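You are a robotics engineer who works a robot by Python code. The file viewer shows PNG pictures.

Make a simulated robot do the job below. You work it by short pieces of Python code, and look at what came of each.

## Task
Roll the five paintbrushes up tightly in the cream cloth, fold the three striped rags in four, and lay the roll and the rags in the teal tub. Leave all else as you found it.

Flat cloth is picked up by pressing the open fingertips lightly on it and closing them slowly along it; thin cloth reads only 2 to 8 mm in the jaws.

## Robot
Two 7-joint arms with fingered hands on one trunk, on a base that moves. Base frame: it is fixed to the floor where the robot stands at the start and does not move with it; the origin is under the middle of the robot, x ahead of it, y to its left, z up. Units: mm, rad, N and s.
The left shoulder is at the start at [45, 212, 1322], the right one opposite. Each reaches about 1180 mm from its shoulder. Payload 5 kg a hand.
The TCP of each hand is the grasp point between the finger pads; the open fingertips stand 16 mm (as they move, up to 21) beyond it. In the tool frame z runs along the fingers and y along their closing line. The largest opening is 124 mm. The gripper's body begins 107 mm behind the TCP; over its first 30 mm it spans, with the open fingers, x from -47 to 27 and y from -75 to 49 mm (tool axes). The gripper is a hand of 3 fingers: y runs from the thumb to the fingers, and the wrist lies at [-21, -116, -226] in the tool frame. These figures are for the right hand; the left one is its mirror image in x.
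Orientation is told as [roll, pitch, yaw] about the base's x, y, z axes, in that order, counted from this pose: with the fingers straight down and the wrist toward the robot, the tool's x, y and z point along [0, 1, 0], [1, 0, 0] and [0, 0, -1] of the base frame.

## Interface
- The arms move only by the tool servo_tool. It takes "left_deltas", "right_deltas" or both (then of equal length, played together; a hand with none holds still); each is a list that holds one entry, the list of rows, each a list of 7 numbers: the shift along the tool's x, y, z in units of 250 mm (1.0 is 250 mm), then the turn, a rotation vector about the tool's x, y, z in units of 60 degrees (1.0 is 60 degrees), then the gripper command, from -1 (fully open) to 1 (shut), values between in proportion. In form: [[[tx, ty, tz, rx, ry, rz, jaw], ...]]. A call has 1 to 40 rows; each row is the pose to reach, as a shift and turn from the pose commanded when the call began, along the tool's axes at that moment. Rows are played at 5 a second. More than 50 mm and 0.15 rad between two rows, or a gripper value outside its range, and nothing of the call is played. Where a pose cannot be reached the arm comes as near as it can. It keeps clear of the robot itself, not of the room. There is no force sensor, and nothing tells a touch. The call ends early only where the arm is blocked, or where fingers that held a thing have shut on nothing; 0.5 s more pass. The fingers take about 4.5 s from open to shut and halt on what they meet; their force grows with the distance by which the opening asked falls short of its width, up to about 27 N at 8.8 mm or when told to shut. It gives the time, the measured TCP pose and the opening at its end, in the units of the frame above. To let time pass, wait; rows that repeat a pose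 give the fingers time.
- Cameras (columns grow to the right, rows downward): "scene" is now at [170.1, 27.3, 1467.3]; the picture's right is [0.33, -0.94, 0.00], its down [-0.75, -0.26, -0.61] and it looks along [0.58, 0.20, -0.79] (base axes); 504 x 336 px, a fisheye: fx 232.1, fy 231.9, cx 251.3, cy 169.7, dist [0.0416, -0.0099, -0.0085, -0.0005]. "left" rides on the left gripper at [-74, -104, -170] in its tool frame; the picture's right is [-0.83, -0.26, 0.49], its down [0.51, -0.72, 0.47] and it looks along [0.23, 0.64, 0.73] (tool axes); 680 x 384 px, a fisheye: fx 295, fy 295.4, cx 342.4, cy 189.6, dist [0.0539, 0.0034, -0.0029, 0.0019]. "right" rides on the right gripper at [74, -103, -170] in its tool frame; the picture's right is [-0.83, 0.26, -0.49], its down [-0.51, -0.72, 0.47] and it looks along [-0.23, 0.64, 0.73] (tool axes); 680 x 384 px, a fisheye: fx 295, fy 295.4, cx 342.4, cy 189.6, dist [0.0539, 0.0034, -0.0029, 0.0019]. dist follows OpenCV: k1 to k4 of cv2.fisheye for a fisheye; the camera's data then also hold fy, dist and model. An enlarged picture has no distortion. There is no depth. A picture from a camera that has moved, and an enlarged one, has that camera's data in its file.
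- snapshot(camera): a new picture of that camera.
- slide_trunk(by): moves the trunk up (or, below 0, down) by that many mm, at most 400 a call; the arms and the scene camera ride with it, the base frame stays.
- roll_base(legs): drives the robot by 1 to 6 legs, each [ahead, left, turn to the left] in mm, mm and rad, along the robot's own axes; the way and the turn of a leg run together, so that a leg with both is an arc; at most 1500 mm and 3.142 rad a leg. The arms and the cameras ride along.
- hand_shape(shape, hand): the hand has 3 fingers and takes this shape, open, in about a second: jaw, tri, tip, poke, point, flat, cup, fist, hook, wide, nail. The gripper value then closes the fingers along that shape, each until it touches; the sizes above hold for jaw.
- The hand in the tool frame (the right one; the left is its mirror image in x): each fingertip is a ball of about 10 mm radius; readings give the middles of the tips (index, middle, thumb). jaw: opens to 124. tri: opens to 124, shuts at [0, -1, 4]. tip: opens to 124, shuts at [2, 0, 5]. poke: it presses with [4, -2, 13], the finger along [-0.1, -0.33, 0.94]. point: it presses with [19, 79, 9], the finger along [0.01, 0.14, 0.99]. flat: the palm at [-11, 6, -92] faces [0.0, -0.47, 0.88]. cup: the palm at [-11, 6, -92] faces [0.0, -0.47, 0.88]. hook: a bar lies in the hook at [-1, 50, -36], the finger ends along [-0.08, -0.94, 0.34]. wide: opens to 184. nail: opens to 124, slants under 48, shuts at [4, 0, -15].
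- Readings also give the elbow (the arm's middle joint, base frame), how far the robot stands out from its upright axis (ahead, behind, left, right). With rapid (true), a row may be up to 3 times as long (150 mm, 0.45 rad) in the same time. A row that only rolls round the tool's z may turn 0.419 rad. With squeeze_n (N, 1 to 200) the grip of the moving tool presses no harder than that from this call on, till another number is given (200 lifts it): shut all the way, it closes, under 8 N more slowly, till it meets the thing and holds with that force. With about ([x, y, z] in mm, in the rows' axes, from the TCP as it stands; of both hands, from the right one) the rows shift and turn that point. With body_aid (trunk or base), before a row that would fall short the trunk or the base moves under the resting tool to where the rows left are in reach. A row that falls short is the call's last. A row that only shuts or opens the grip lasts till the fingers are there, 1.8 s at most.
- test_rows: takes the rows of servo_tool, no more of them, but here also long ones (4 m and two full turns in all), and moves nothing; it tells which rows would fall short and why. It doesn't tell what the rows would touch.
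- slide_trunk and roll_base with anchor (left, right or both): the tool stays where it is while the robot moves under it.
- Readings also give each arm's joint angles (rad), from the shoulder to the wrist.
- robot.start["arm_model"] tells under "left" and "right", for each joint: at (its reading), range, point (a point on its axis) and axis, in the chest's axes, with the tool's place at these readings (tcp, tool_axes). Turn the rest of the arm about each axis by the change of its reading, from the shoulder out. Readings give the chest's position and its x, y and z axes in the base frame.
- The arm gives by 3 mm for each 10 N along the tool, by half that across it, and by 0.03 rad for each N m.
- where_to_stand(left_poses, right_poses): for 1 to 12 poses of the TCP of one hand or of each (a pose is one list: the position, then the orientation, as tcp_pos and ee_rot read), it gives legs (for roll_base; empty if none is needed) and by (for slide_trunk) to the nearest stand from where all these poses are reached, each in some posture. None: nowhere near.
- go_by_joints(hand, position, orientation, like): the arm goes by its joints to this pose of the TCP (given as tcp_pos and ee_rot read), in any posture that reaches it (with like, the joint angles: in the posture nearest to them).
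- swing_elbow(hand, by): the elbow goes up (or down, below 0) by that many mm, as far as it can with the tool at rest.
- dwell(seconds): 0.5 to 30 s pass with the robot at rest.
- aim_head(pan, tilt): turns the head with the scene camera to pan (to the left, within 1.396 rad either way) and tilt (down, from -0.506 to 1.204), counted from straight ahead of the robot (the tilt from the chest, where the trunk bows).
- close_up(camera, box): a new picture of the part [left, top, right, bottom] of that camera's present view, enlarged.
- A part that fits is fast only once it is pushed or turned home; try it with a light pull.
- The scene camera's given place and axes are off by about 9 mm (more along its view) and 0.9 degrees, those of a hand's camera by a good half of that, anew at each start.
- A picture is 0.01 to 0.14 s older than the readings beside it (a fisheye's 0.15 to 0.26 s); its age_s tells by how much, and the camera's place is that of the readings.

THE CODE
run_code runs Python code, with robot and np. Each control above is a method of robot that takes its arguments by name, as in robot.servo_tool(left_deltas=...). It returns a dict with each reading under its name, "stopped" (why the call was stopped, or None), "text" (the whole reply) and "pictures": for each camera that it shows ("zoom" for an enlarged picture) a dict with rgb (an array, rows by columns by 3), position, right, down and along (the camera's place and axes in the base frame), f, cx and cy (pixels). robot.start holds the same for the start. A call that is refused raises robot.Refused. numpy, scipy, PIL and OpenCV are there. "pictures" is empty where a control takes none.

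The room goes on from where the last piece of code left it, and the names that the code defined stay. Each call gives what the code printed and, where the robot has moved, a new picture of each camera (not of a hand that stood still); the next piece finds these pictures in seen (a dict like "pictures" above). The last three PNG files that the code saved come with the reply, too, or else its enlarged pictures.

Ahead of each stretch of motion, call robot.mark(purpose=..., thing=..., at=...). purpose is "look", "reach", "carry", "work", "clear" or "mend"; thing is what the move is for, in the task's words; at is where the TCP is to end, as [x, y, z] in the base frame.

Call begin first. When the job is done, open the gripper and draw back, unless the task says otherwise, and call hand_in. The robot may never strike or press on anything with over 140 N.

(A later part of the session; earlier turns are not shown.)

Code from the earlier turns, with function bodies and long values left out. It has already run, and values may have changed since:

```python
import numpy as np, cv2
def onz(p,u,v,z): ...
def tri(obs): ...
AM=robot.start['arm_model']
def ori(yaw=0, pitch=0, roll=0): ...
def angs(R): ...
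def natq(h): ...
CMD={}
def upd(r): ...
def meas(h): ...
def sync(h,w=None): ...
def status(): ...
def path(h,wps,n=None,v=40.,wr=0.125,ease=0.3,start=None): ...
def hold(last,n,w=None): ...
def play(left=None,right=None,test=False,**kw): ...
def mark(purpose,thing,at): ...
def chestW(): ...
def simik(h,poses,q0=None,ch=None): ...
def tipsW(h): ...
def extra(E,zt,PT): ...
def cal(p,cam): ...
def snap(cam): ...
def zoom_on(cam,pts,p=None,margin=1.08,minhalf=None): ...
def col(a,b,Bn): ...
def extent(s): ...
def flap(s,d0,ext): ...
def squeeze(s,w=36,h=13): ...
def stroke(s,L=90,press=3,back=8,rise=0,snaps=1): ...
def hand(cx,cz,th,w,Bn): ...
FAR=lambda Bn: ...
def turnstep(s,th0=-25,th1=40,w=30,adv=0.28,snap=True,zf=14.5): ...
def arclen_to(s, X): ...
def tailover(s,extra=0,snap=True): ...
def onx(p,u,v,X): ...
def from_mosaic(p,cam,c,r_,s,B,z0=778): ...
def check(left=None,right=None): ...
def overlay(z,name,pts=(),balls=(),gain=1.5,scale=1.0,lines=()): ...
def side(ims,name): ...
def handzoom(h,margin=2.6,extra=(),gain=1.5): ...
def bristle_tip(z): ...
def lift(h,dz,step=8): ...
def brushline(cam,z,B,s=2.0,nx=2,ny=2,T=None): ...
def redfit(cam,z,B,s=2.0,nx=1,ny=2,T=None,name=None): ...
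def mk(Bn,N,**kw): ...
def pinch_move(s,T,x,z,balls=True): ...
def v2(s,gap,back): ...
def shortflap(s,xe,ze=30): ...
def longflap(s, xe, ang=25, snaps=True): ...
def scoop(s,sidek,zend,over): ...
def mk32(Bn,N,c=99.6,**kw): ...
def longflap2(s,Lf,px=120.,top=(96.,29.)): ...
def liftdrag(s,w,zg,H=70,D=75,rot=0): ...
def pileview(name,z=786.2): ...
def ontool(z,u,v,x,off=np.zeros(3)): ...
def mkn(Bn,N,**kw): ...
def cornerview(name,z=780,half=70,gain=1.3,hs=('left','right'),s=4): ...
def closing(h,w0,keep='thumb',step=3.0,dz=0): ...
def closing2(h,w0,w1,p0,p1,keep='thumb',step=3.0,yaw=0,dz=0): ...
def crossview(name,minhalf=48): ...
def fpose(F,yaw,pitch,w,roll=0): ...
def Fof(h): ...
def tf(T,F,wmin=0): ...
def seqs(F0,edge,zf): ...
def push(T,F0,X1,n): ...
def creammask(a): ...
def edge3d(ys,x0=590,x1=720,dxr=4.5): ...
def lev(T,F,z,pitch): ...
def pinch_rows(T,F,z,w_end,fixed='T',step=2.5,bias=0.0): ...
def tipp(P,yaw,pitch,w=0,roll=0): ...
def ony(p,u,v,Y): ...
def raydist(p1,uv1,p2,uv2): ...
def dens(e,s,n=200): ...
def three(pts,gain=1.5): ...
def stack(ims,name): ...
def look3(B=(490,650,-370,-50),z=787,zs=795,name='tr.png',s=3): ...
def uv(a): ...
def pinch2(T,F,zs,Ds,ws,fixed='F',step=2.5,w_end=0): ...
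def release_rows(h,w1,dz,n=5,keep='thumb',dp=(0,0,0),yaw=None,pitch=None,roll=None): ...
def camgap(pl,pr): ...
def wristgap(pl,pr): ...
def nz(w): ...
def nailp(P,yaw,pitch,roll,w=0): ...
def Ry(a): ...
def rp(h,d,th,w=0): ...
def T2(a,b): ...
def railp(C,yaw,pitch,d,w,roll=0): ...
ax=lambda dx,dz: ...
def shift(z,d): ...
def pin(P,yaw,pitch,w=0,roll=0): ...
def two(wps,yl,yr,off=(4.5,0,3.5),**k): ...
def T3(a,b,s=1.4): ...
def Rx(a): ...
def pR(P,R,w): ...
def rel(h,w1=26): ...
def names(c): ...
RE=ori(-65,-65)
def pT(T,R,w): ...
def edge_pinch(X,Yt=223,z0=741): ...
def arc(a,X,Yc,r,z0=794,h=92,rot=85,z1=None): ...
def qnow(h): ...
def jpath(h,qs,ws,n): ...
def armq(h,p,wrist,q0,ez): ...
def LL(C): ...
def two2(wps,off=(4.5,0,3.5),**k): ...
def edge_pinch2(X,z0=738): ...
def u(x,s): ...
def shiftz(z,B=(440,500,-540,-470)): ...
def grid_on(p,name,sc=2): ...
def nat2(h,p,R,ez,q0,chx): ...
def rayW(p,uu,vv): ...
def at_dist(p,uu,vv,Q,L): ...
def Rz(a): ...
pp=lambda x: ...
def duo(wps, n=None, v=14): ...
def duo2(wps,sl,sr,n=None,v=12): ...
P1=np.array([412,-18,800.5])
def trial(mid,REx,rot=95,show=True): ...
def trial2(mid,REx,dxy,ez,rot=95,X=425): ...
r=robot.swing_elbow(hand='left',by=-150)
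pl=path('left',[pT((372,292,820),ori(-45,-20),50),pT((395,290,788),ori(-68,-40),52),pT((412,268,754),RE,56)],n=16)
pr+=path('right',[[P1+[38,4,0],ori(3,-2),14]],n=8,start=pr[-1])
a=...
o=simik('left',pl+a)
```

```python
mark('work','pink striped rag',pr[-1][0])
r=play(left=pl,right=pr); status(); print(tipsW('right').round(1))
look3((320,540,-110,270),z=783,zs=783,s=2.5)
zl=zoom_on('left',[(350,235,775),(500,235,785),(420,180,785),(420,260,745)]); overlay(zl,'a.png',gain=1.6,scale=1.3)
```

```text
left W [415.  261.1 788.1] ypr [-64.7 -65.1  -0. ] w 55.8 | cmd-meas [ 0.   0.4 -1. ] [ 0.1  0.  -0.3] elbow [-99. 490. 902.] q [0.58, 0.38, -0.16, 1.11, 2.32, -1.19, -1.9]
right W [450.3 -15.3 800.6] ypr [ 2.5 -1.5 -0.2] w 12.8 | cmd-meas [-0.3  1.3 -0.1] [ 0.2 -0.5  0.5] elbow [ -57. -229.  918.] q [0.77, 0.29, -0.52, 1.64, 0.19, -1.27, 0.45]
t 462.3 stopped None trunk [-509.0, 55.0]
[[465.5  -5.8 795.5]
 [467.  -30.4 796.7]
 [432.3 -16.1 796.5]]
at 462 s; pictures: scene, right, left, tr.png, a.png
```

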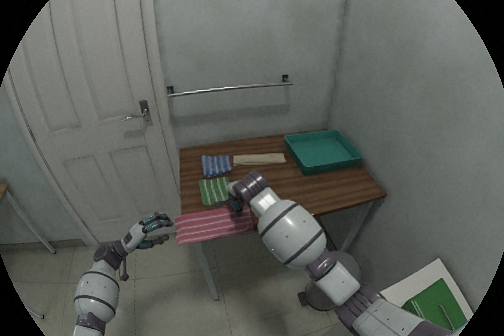

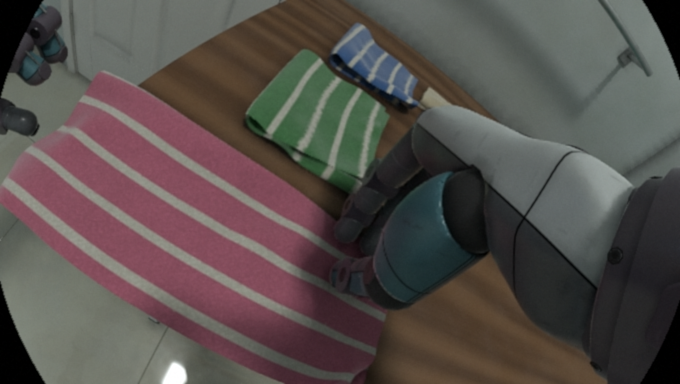

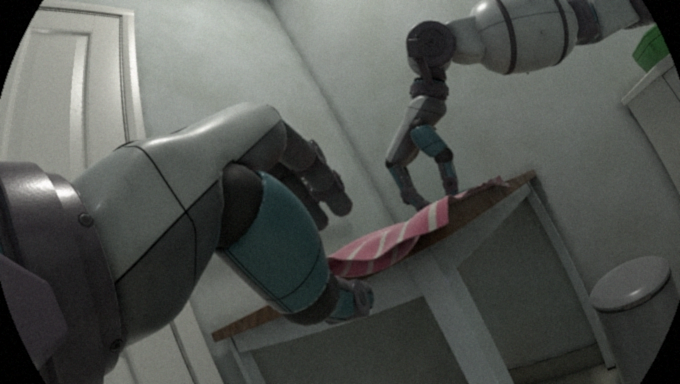

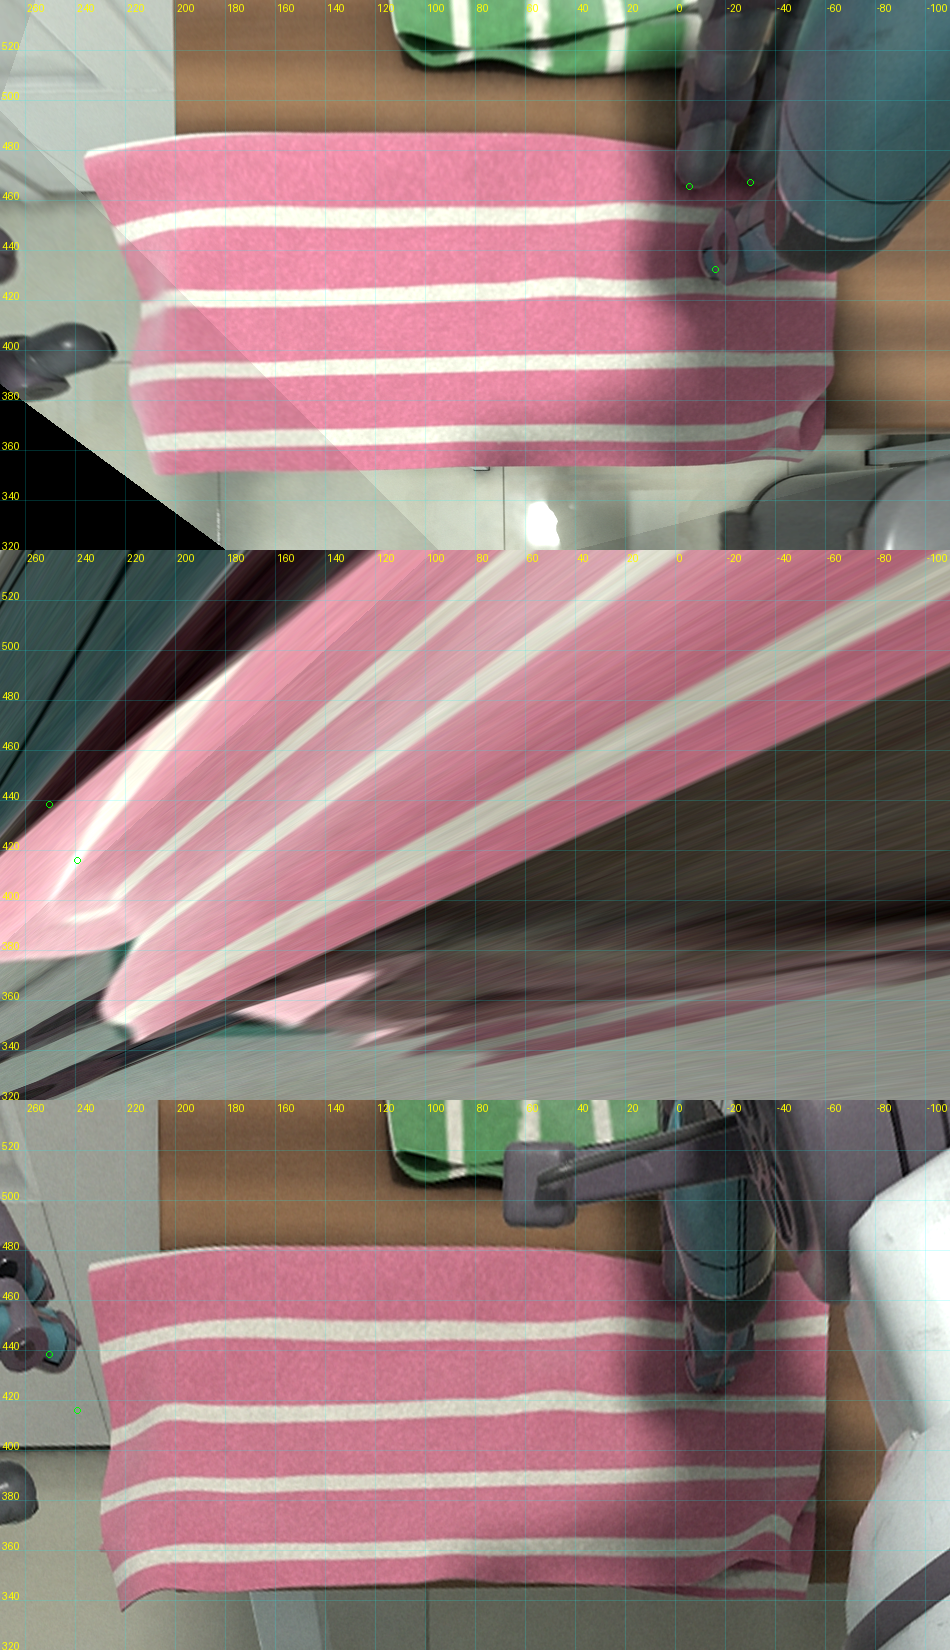

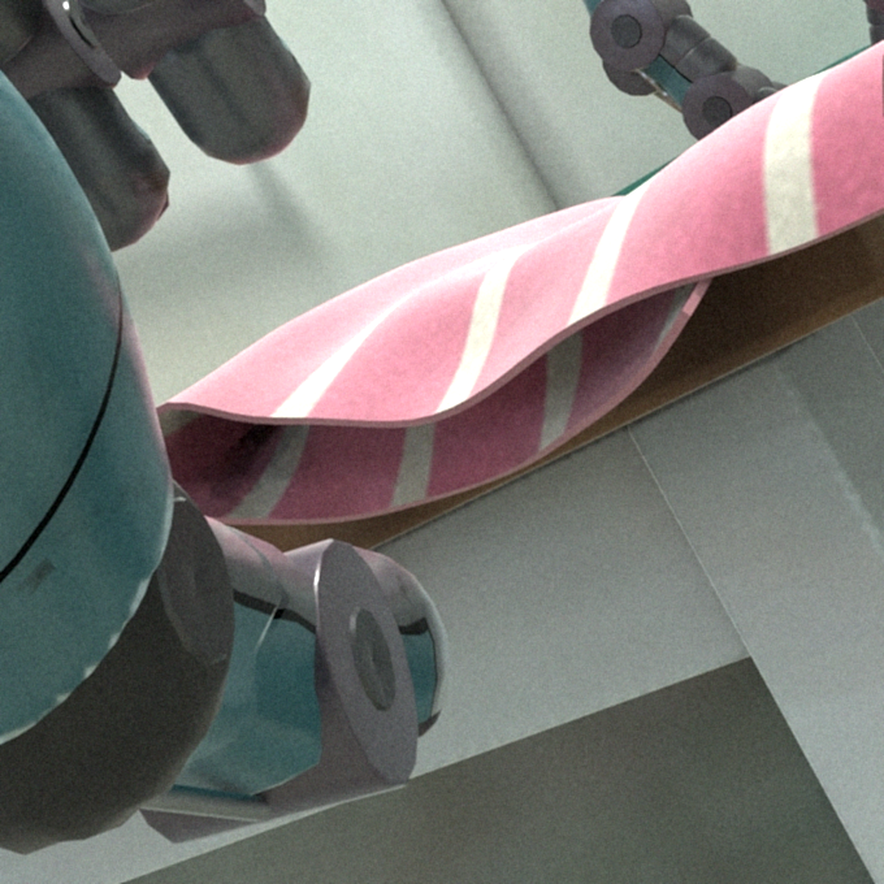

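```python
print(zl['position'])
for nm,px,X in (('b1',(672,325),362),('b2',(552,450),388),('b3',(408,503),415),('b4',(245,520),442),('t9',(790,250),352),('t8',(587,320),382),('t7',(455,408),411),('t6',(290,415),441)):
    print(nm,onx(zl,u(px[0],1.3),u(px[1],1.3),X).round(1))
T=tipsW('left'); print(T.round(1))
pts=[(360,280,760),(490,280,820),(360,190,779),(520,190,779)]
zs=zoom_on('scene',pts); zr=zoom_on('right',pts)
overlay(zs,'b.png',gain=1.3,scale=1.8,balls=T,lines=[((360,209,779),(560,209,779))]); overlay(zr,'c.png',gain=1.4,scale=1.4,balls=T,lines=[((360,209,779),(560,209,779))])
z9=zoom_on('left',[(360,209,770),(960,209,770),(360,209,700)]); overlay(z9,'a.png',gain=1.7,scale=1.3,lines=[((364,209,779),(963,209,779)),((364,209,757),(963,209,757)),((364,209,757),(364,-100,757))])
```

```text
[264.3 412.8 764.4]
b1 [362.  257.5 765.6]
b2 [388.  251.2 759.7]
b3 [415.  247.1 761.6]
b4 [442.  248.1 769.2]
t9 [352.  246.4 766.8]
t8 [382.  241.3 770.7]
t7 [411.  235.1 769.3]
t6 [441.  232.4 779.4]
[[415.8 238.9 820.2]
 [438.2 250.2 820.2]
 [408.9 274.  751.6]]
at 462 s; pictures: b.png, c.png, a.png
```

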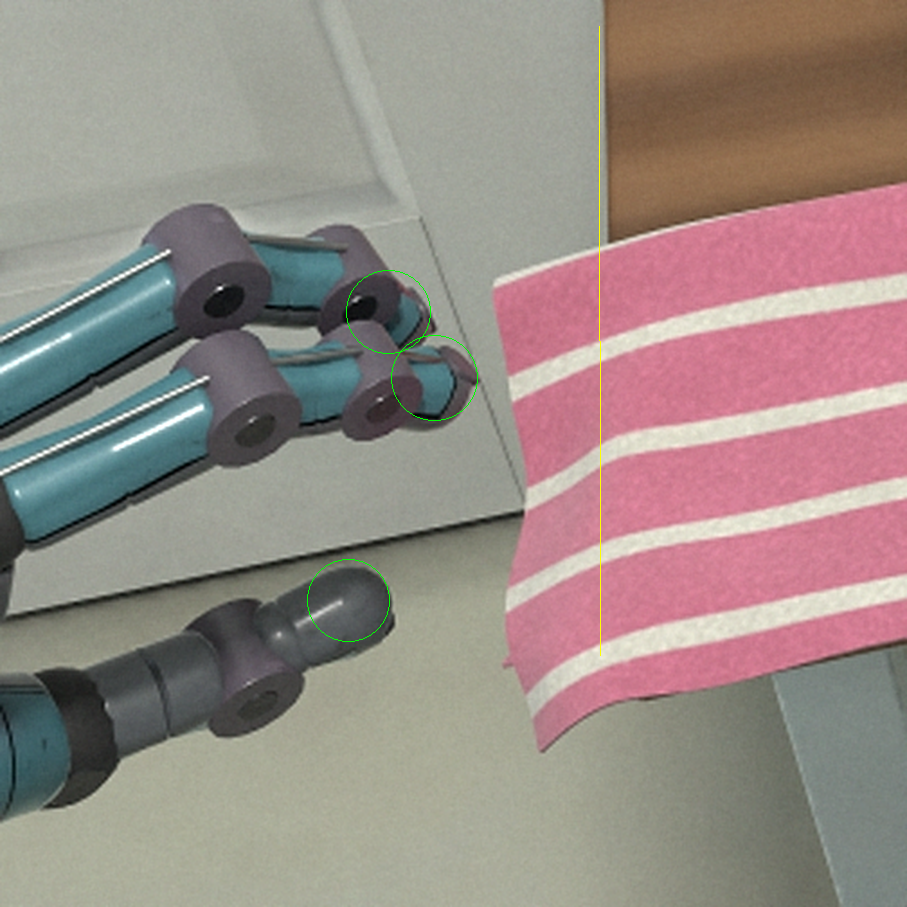

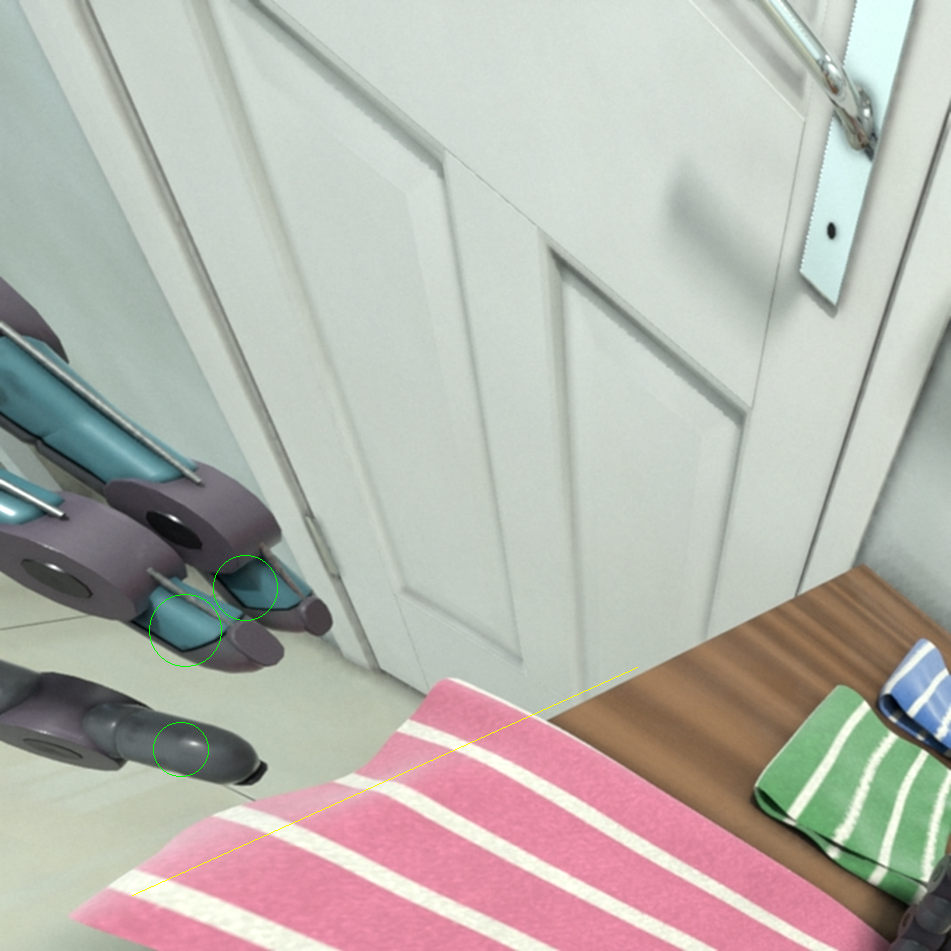

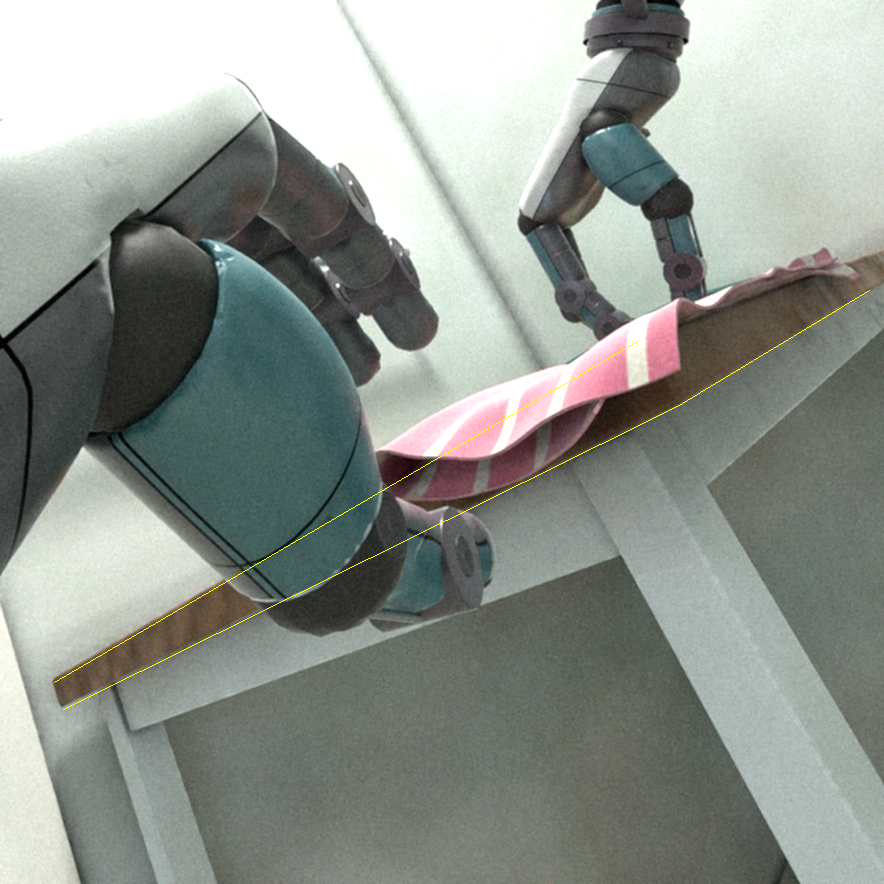

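```python
Xp=408
pl=path('left',[pT((Xp-3,250,741),RE,58),pT((Xp,221,738),RE,62)],n=7)
zs_=[744,750,756,762,768,773,778,782,785,786,786]; ys_=[221.5,222,222.5,222.5,222.5,222.5,222,221.5,220.5,219.5,219]
for k in range(11): pl.append(pT((Xp,ys_[k],zs_[k]),RE,62*(1-(k+1)/11)))
pl+=hold(pl[-1],2)
p,R,w=CMD['right']
pr=path('right',[[p+[0,-2,25],R,16],[np.array([452,-120,875.]),ori(0,-3,0),30],[np.array([455,-270,890.]),ori(0,-3,3),50]],n=len(pl))
check(pl,pr); print(round(camgap(pl,pr)))
mark('reach','pink striped rag',pl[-1][0])
r=play(left=pl,right=pr); status()
c=meas('left')[0]
zl,zr,zs=three([c+[60,30,20],c+[-60,30,-20],c+[60,-50,0],c+[-60,-50,0]])
```

```text
left rows 20 err 0.1 0.0 elbow min [-111.  466.  894.] max [-99. 489. 902.] end [-111.  479.  894.] margin [1.71, 0.73, 2.38, 1.07, 0.55, 0.82, 1.08]
right rows 20 err 0.3 0.0 elbow min [ -90. -368.  919.] max [ -51. -231.  974.] end [ -90. -368.  974.] margin [1.91, 0.69, 2.05, 0.77, 2.28, 0.66, 2.56]
417
left W [405.5 223.  793.8] ypr [-64.6 -65.   -0.1] w 0.0 | cmd-meas [ 0.5  0.2 -0.1] [ 0.  -0.  -0.3] elbow [-112.  483.  895.] q [0.56, 0.37, -0.19, 1.2, 2.31, -1.11, -1.89]
right W [ 453.9 -270.8  889.6] ypr [-0.1 -3.1  2.9] w 48.8 | cmd-meas [1.1 0.8 0.4] [0.1 0.1 0.1] elbow [ -91. -368.  973.] q [0.76, 0.59, -0.23, 1.66, 0.58, -1.25, 0.22]
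t 466.8 stopped None trunk [-509.0, 55.0]
at 467 s; pictures: scene, right, left, a.png, b.png, c.png
```

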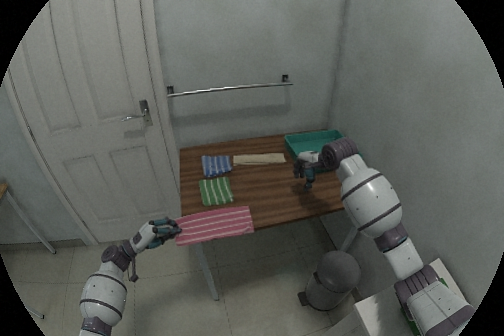

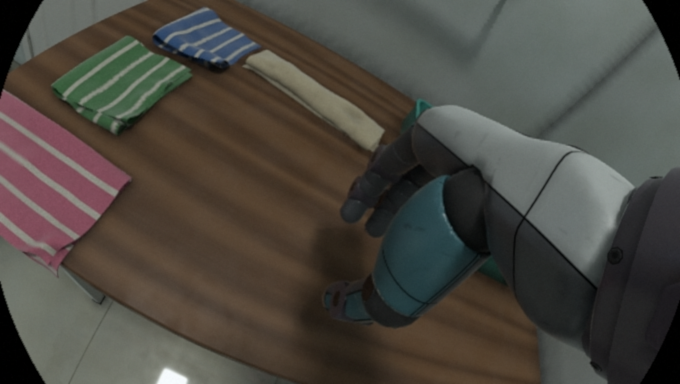

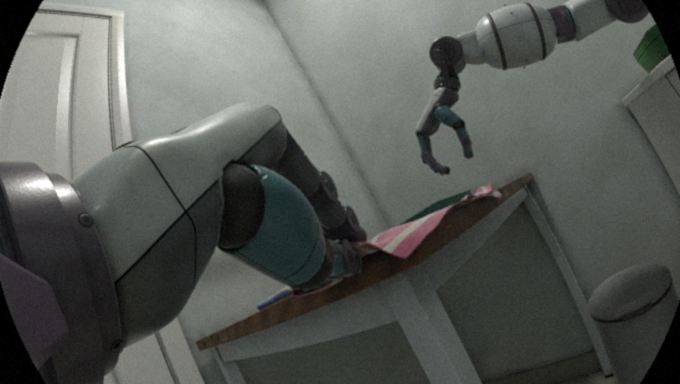

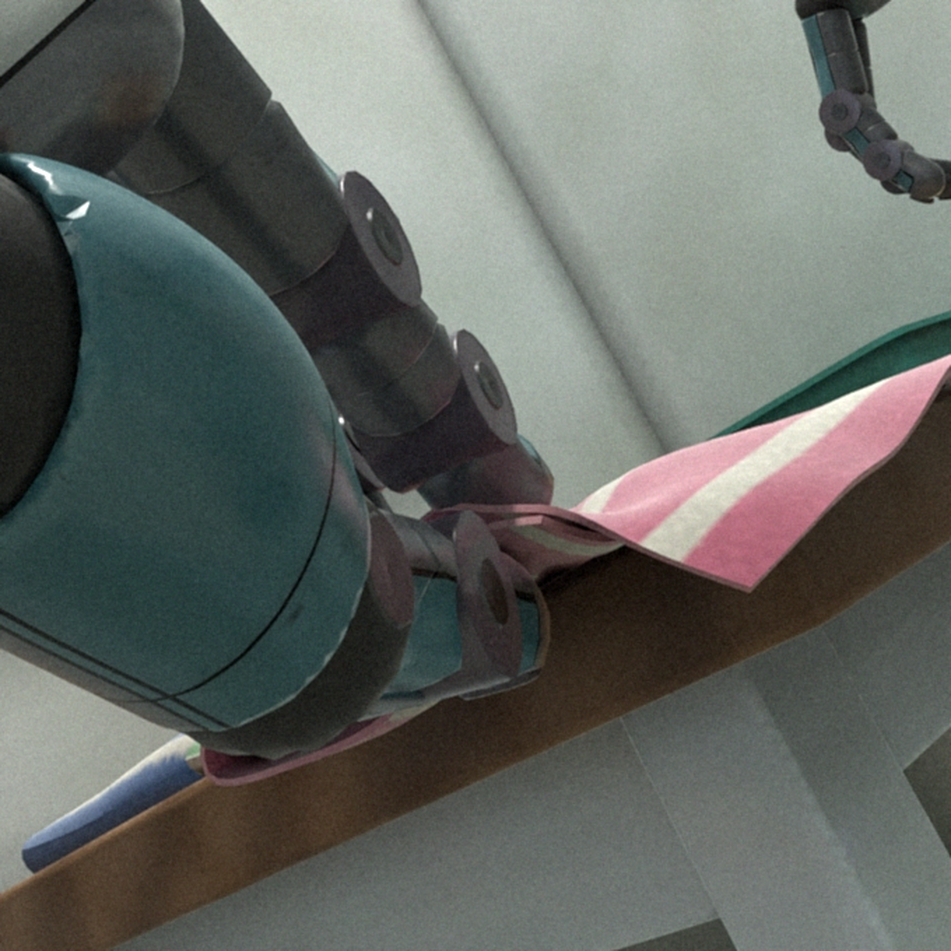

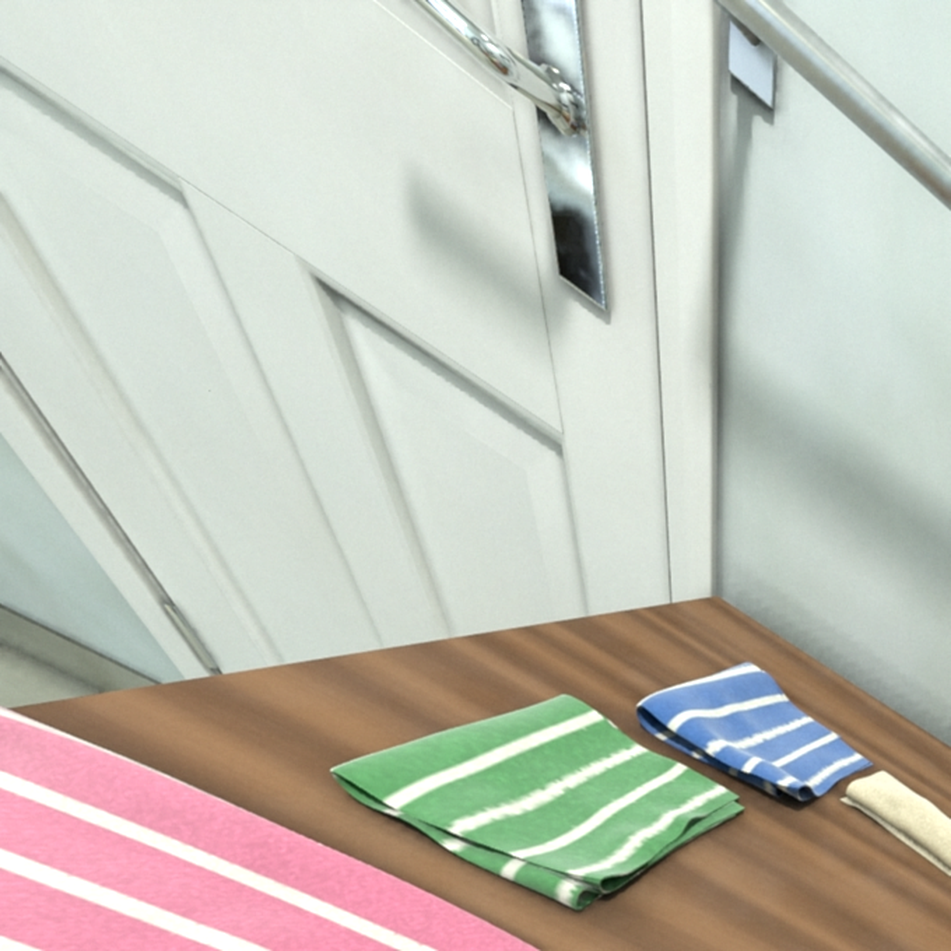

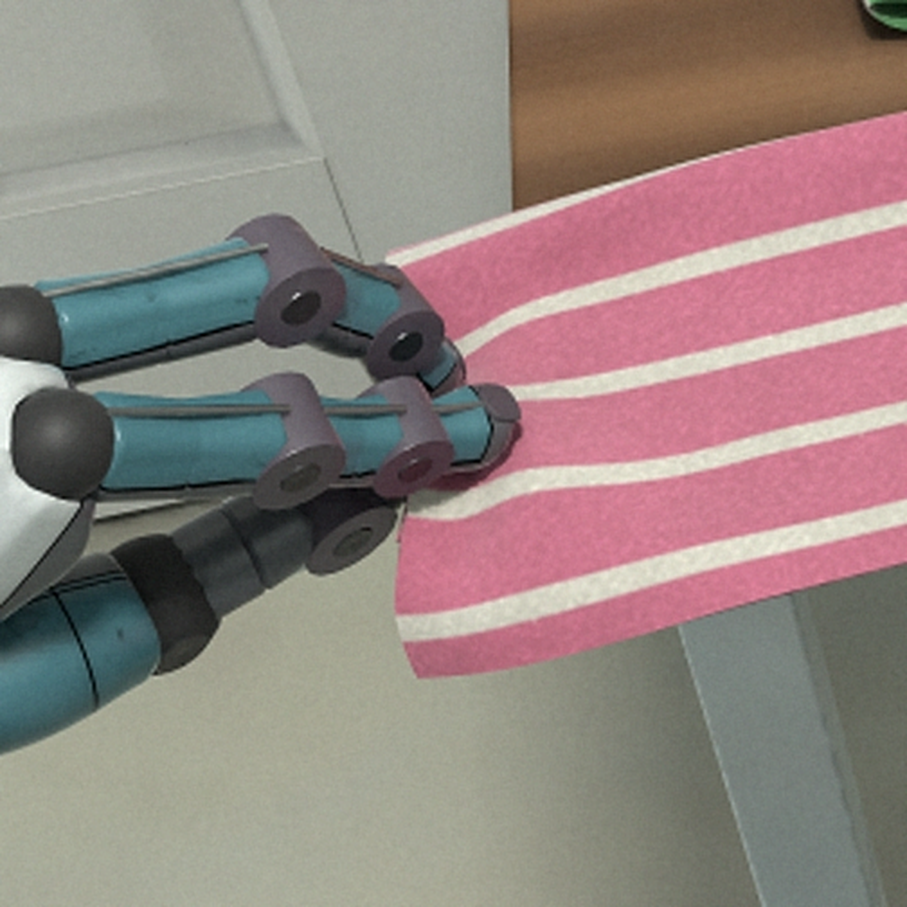

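```python
p0=pp(CMD['left']); print(p0)
pl=[arc(t,p0[0],97,p0[1]-97,z0=p0[2],h=92,rot=95,z1=800) for t in list(range(6,30,8))+list(range(32,143,10))]
check(pl,None); print(round(camgap(pl,hold(CMD['right'],len(pl)))))
mark('work','pink striped rag',pl[-1][0])
r=play(left=pl); status()
look3((320,540,-110,200),z=783,zs=783,s=2.5)
zl,zr,zs=three([(340,130,785),(490,130,785),(340,-70,785),(490,-70,785),(410,0,870)])
```

```text
[408.7 217.5 790.7]
left rows 15 err 0.1 0.0 elbow min [-116.  448.  900.] max [  94.  599. 1023.] end [  94.  448. 1023.] margin [1.7, 0.77, 1.5, 0.73, 0.59, 0.85, 1.16]
286
left W [406.6   0.1 861.4] ypr [-79.2   8.1  24.5] w 0.0 | cmd-meas [-0.6  0.6 -0.4] [-0.4  0.1 -0.4] elbow [  89.  441. 1014.] q [1.11, 0.35, -1.03, 1.67, 0.67, -1.19, -0.46]
right W [ 454.6 -271.4  889.4] ypr [-0.1 -3.1  2.8] w 48.8 | cmd-meas [0.4 1.4 0.6] [0.2 0.1 0.1] elbow [ -91. -368.  973.] q [0.76, 0.59, -0.23, 1.66, 0.58, -1.25, 0.22]
t 470.9 stopped None trunk [-509.0, 55.0]
at 472 s; pictures: scene, left, a.png, b.png, c.png
```

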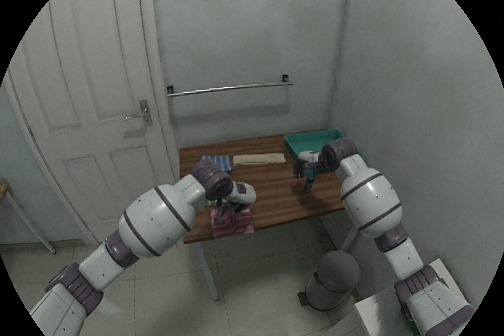

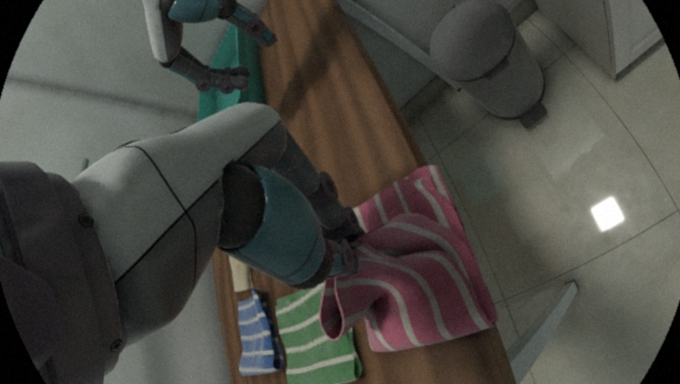

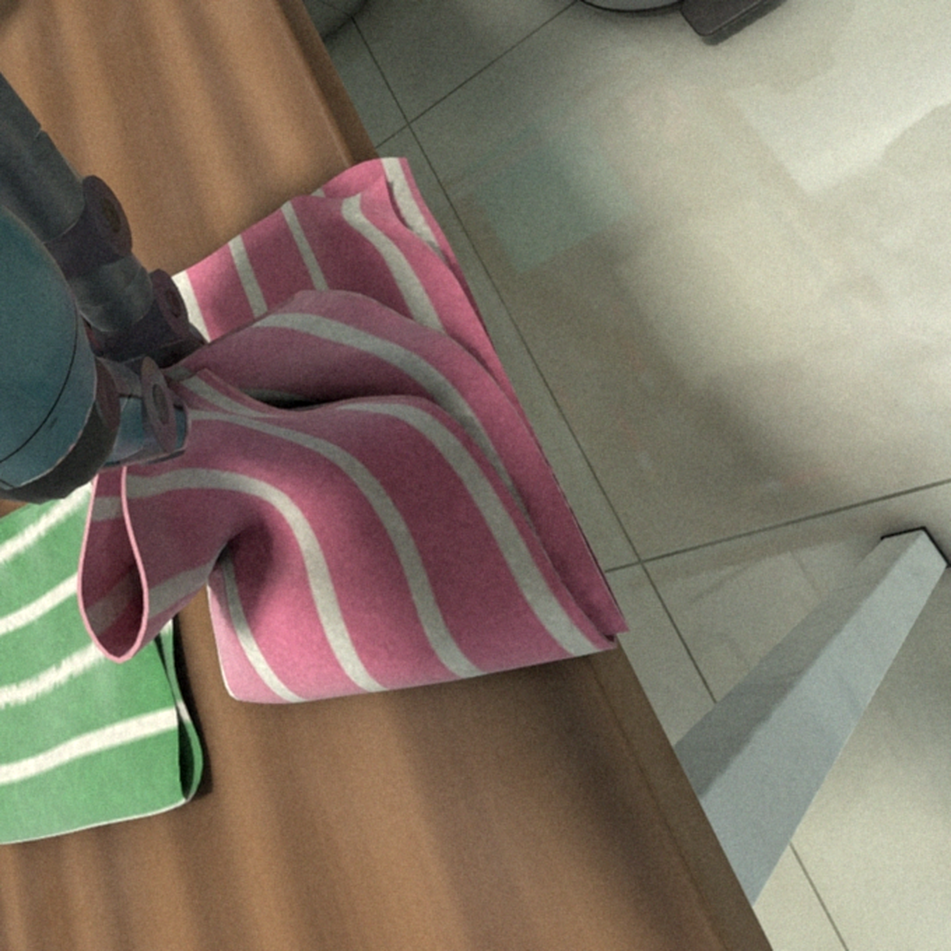

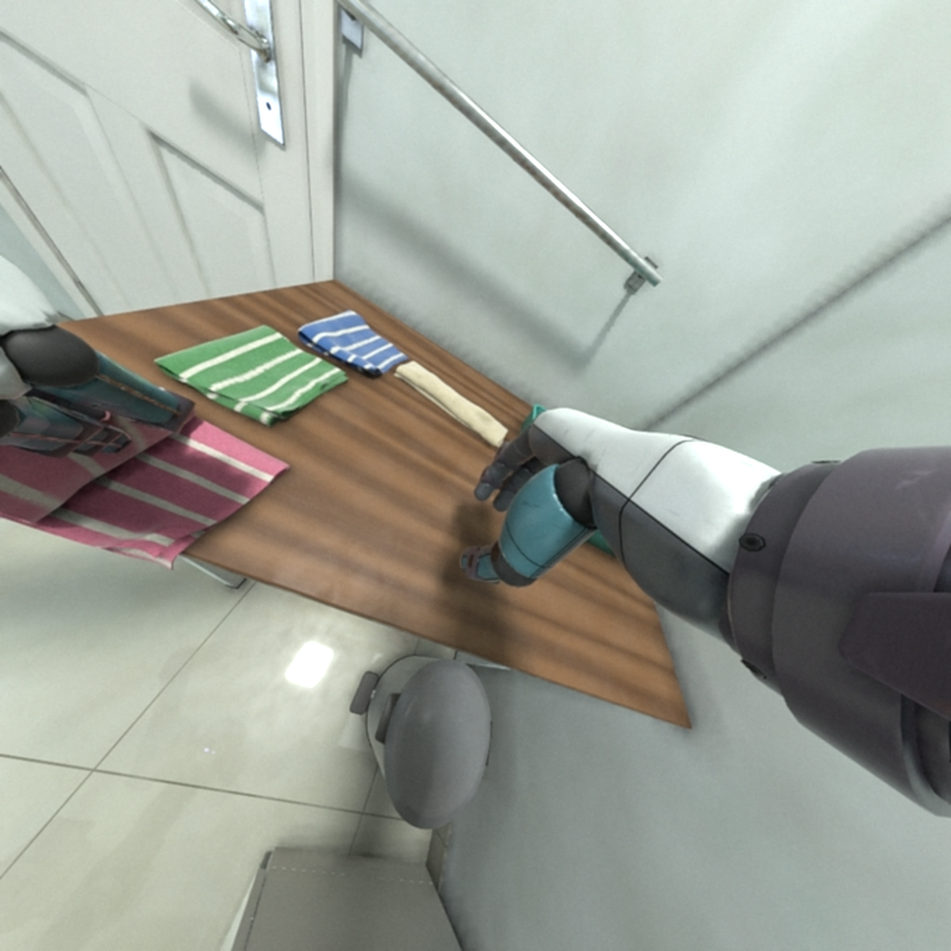

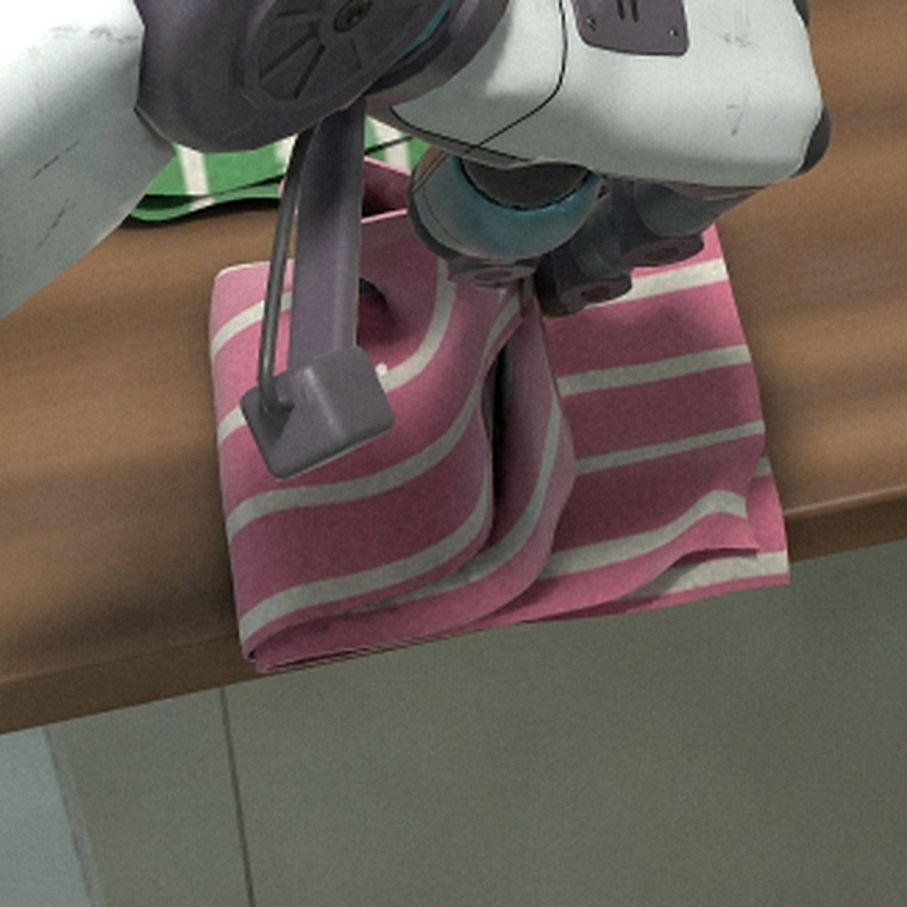

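```python
Pn=pp([*meas('left'),0]); print(Pn)
print('far corner',at_dist(zl,u(120,1.4),u(658,1.4),Pn,72))
print('near bulge',tri([(zl,u(330,1.4),u(292,1.4)),(zs,u(573,1.8),u(455,1.8))]))
print('fold near',tri([(zl,u(612,1.4),u(648,1.4)),(zs,u(247,1.8),u(657,1.8))]),'fold far',tri([(zl,u(232,1.4),u(697,1.4)),(zs,u(215,1.8),u(275,1.8))]))
print('end near',onz(zs,u(789,1.8),u(583,1.8),778),onz(zl,u(408,1.4),u(158,1.4),778),'end far',onz(zs,u(716,1.8),u(228,1.8),788),onz(zr,u(290,1.4),u(465,1.4),790))
z1=zoom_on('left',[Pn+[20,10,-20]],minhalf=75); overlay(z1,'a.png',gain=1.6,scale=1.3)
z2=zoom_on('scene',[Pn+[0,10,-20]],minhalf=26); overlay(z2,'b.png',gain=1.5,scale=1.8)
```

```text
[409.3   1.5 855.1]
far corner ([array([397.9,  61.2, 893.7]), array([449.1,  61.5, 854.3])], np.float64(64.3))
near bulge (array([346.3,   3.7, 851.1]), array([1.6, 1.6]))
fold near (array([360.9,  91.9, 769.4]), array([0.2, 0.2])) fold far (array([481.8,  84.6, 785.2]), array([2., 2.]))
end near [344.  -52.3 778. ] [347.4 -49.9 778. ] end far [461.4 -59.6 788. ] [474.3 -63.9 790. ]
at 472 s; pictures: a.png, b.png
```

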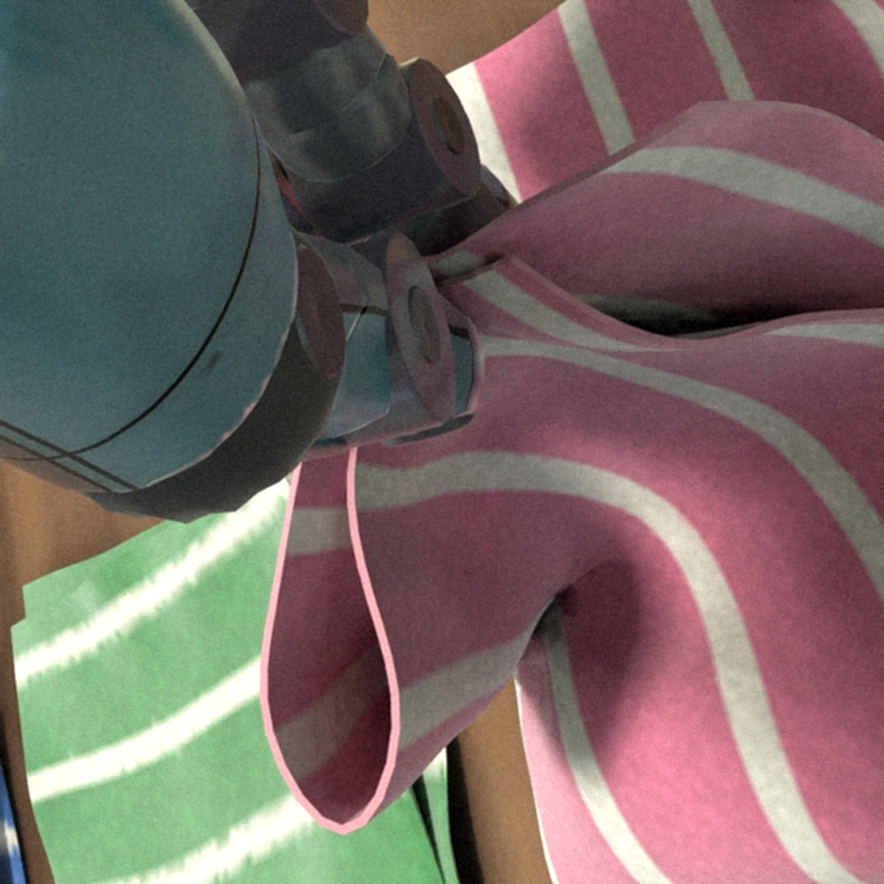

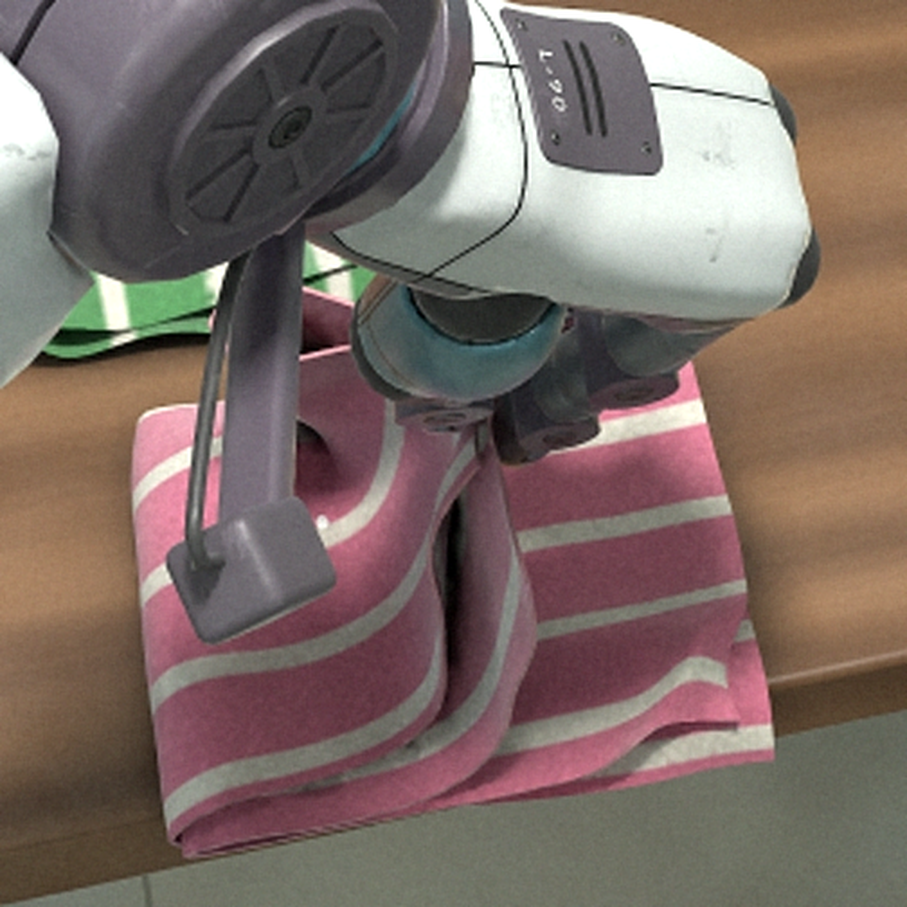

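```python
pl=path('left',[pR((408,-13,855),Rz(-4)@Rx(92)@RE,0),pR((407,-24,836),Rz(-8)@Rx(105)@RE,0),pR((407,-26,815),Rz(-10)@Rx(110)@RE,0)],n=10)
check(pl,None); print(round(camgap(pl,hold(CMD['right'],len(pl)))),round(wristgap(pl,hold(CMD['right'],len(pl)))),np.round(angs(pl[-1][1])))
pe,Re,_=pl[-1]; print('wrist',(pe+Re@[21,-116,-226.]).round(),'knuckle',(pe+Re@[0,52,-100.]).round(),'right cam',(CMD['right'][0]+CMD['right'][1]@[74,-103,-170.]).round())
```

```text
left rows 10 err 0.1 0.0 elbow min [  92.  325. 1016.] max [ 140.  438. 1056.] end [ 139.  325. 1055.] margin [1.69, 0.52, 1.23, 0.85, 2.19, 0.51, 2.4]
214 226 [-86.  42.  32.]
wrist [ 304.  -86. 1047.] knuckle [ 357. -129.  847.] right cam [ 343. -205. 1058.]
at 472 s; pictures: none, as the robot has not moved
```

```python
t=play(left=pl,test=True); print(t['text'][:600] if isinstance(t,dict) else t)
```

```text
TEST every row is in reach
left fingertips at the last pose, as now bent (base frame): [[638.0, 10.0, 810.0], [639.0, 33.0, 822.0], [630.0, 18.0, 824.0]]
every row is in reach
left fingertips at the last pose, as now bent (base frame): [[638.0, 10.0, 810.0], [639.0, 33.0, 822.0], [630.0, 18.0, 824.0]]
at 472 s; pictures: scene
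```

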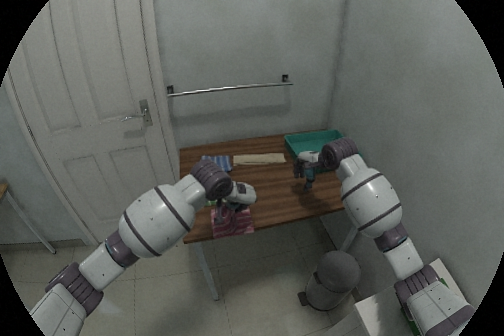

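```python
mark('work','pink striped rag',pl[-1][0])
r=play(left=pl); status()
zl,zr,zs=three([(340,110,785),(490,110,785),(340,-70,785),(490,-70,785),(410,0,850)])
zr=zoom_on('right',[(420,-10,800)],minhalf=70); overlay(zr,'b.png',gain=1.5,scale=1.4)
```

```text
left W [404.3 -30.  820. ] ypr [-86.1  42.2  32.3] w 0.0 | cmd-meas [-0.8 -0.2 -0.6] [-0.2 -0.1 -0.1] elbow [ 138.  324. 1054.] q [1.28, 0.11, -1.33, 1.4, 0.52, -1.5, -0.61]
right W [ 454.3 -270.5  889.9] ypr [-0.1 -3.1  2.8] w 48.8 | cmd-meas [0.7 0.5 0.1] [0.2 0.1 0.1] elbow [ -91. -368.  973.] q [0.76, 0.59, -0.23, 1.66, 0.58, -1.25, 0.22]
t 474.1 stopped None trunk [-509.0, 55.0]
at 474 s; pictures: scene, left, a.png, c.png, b.png
```

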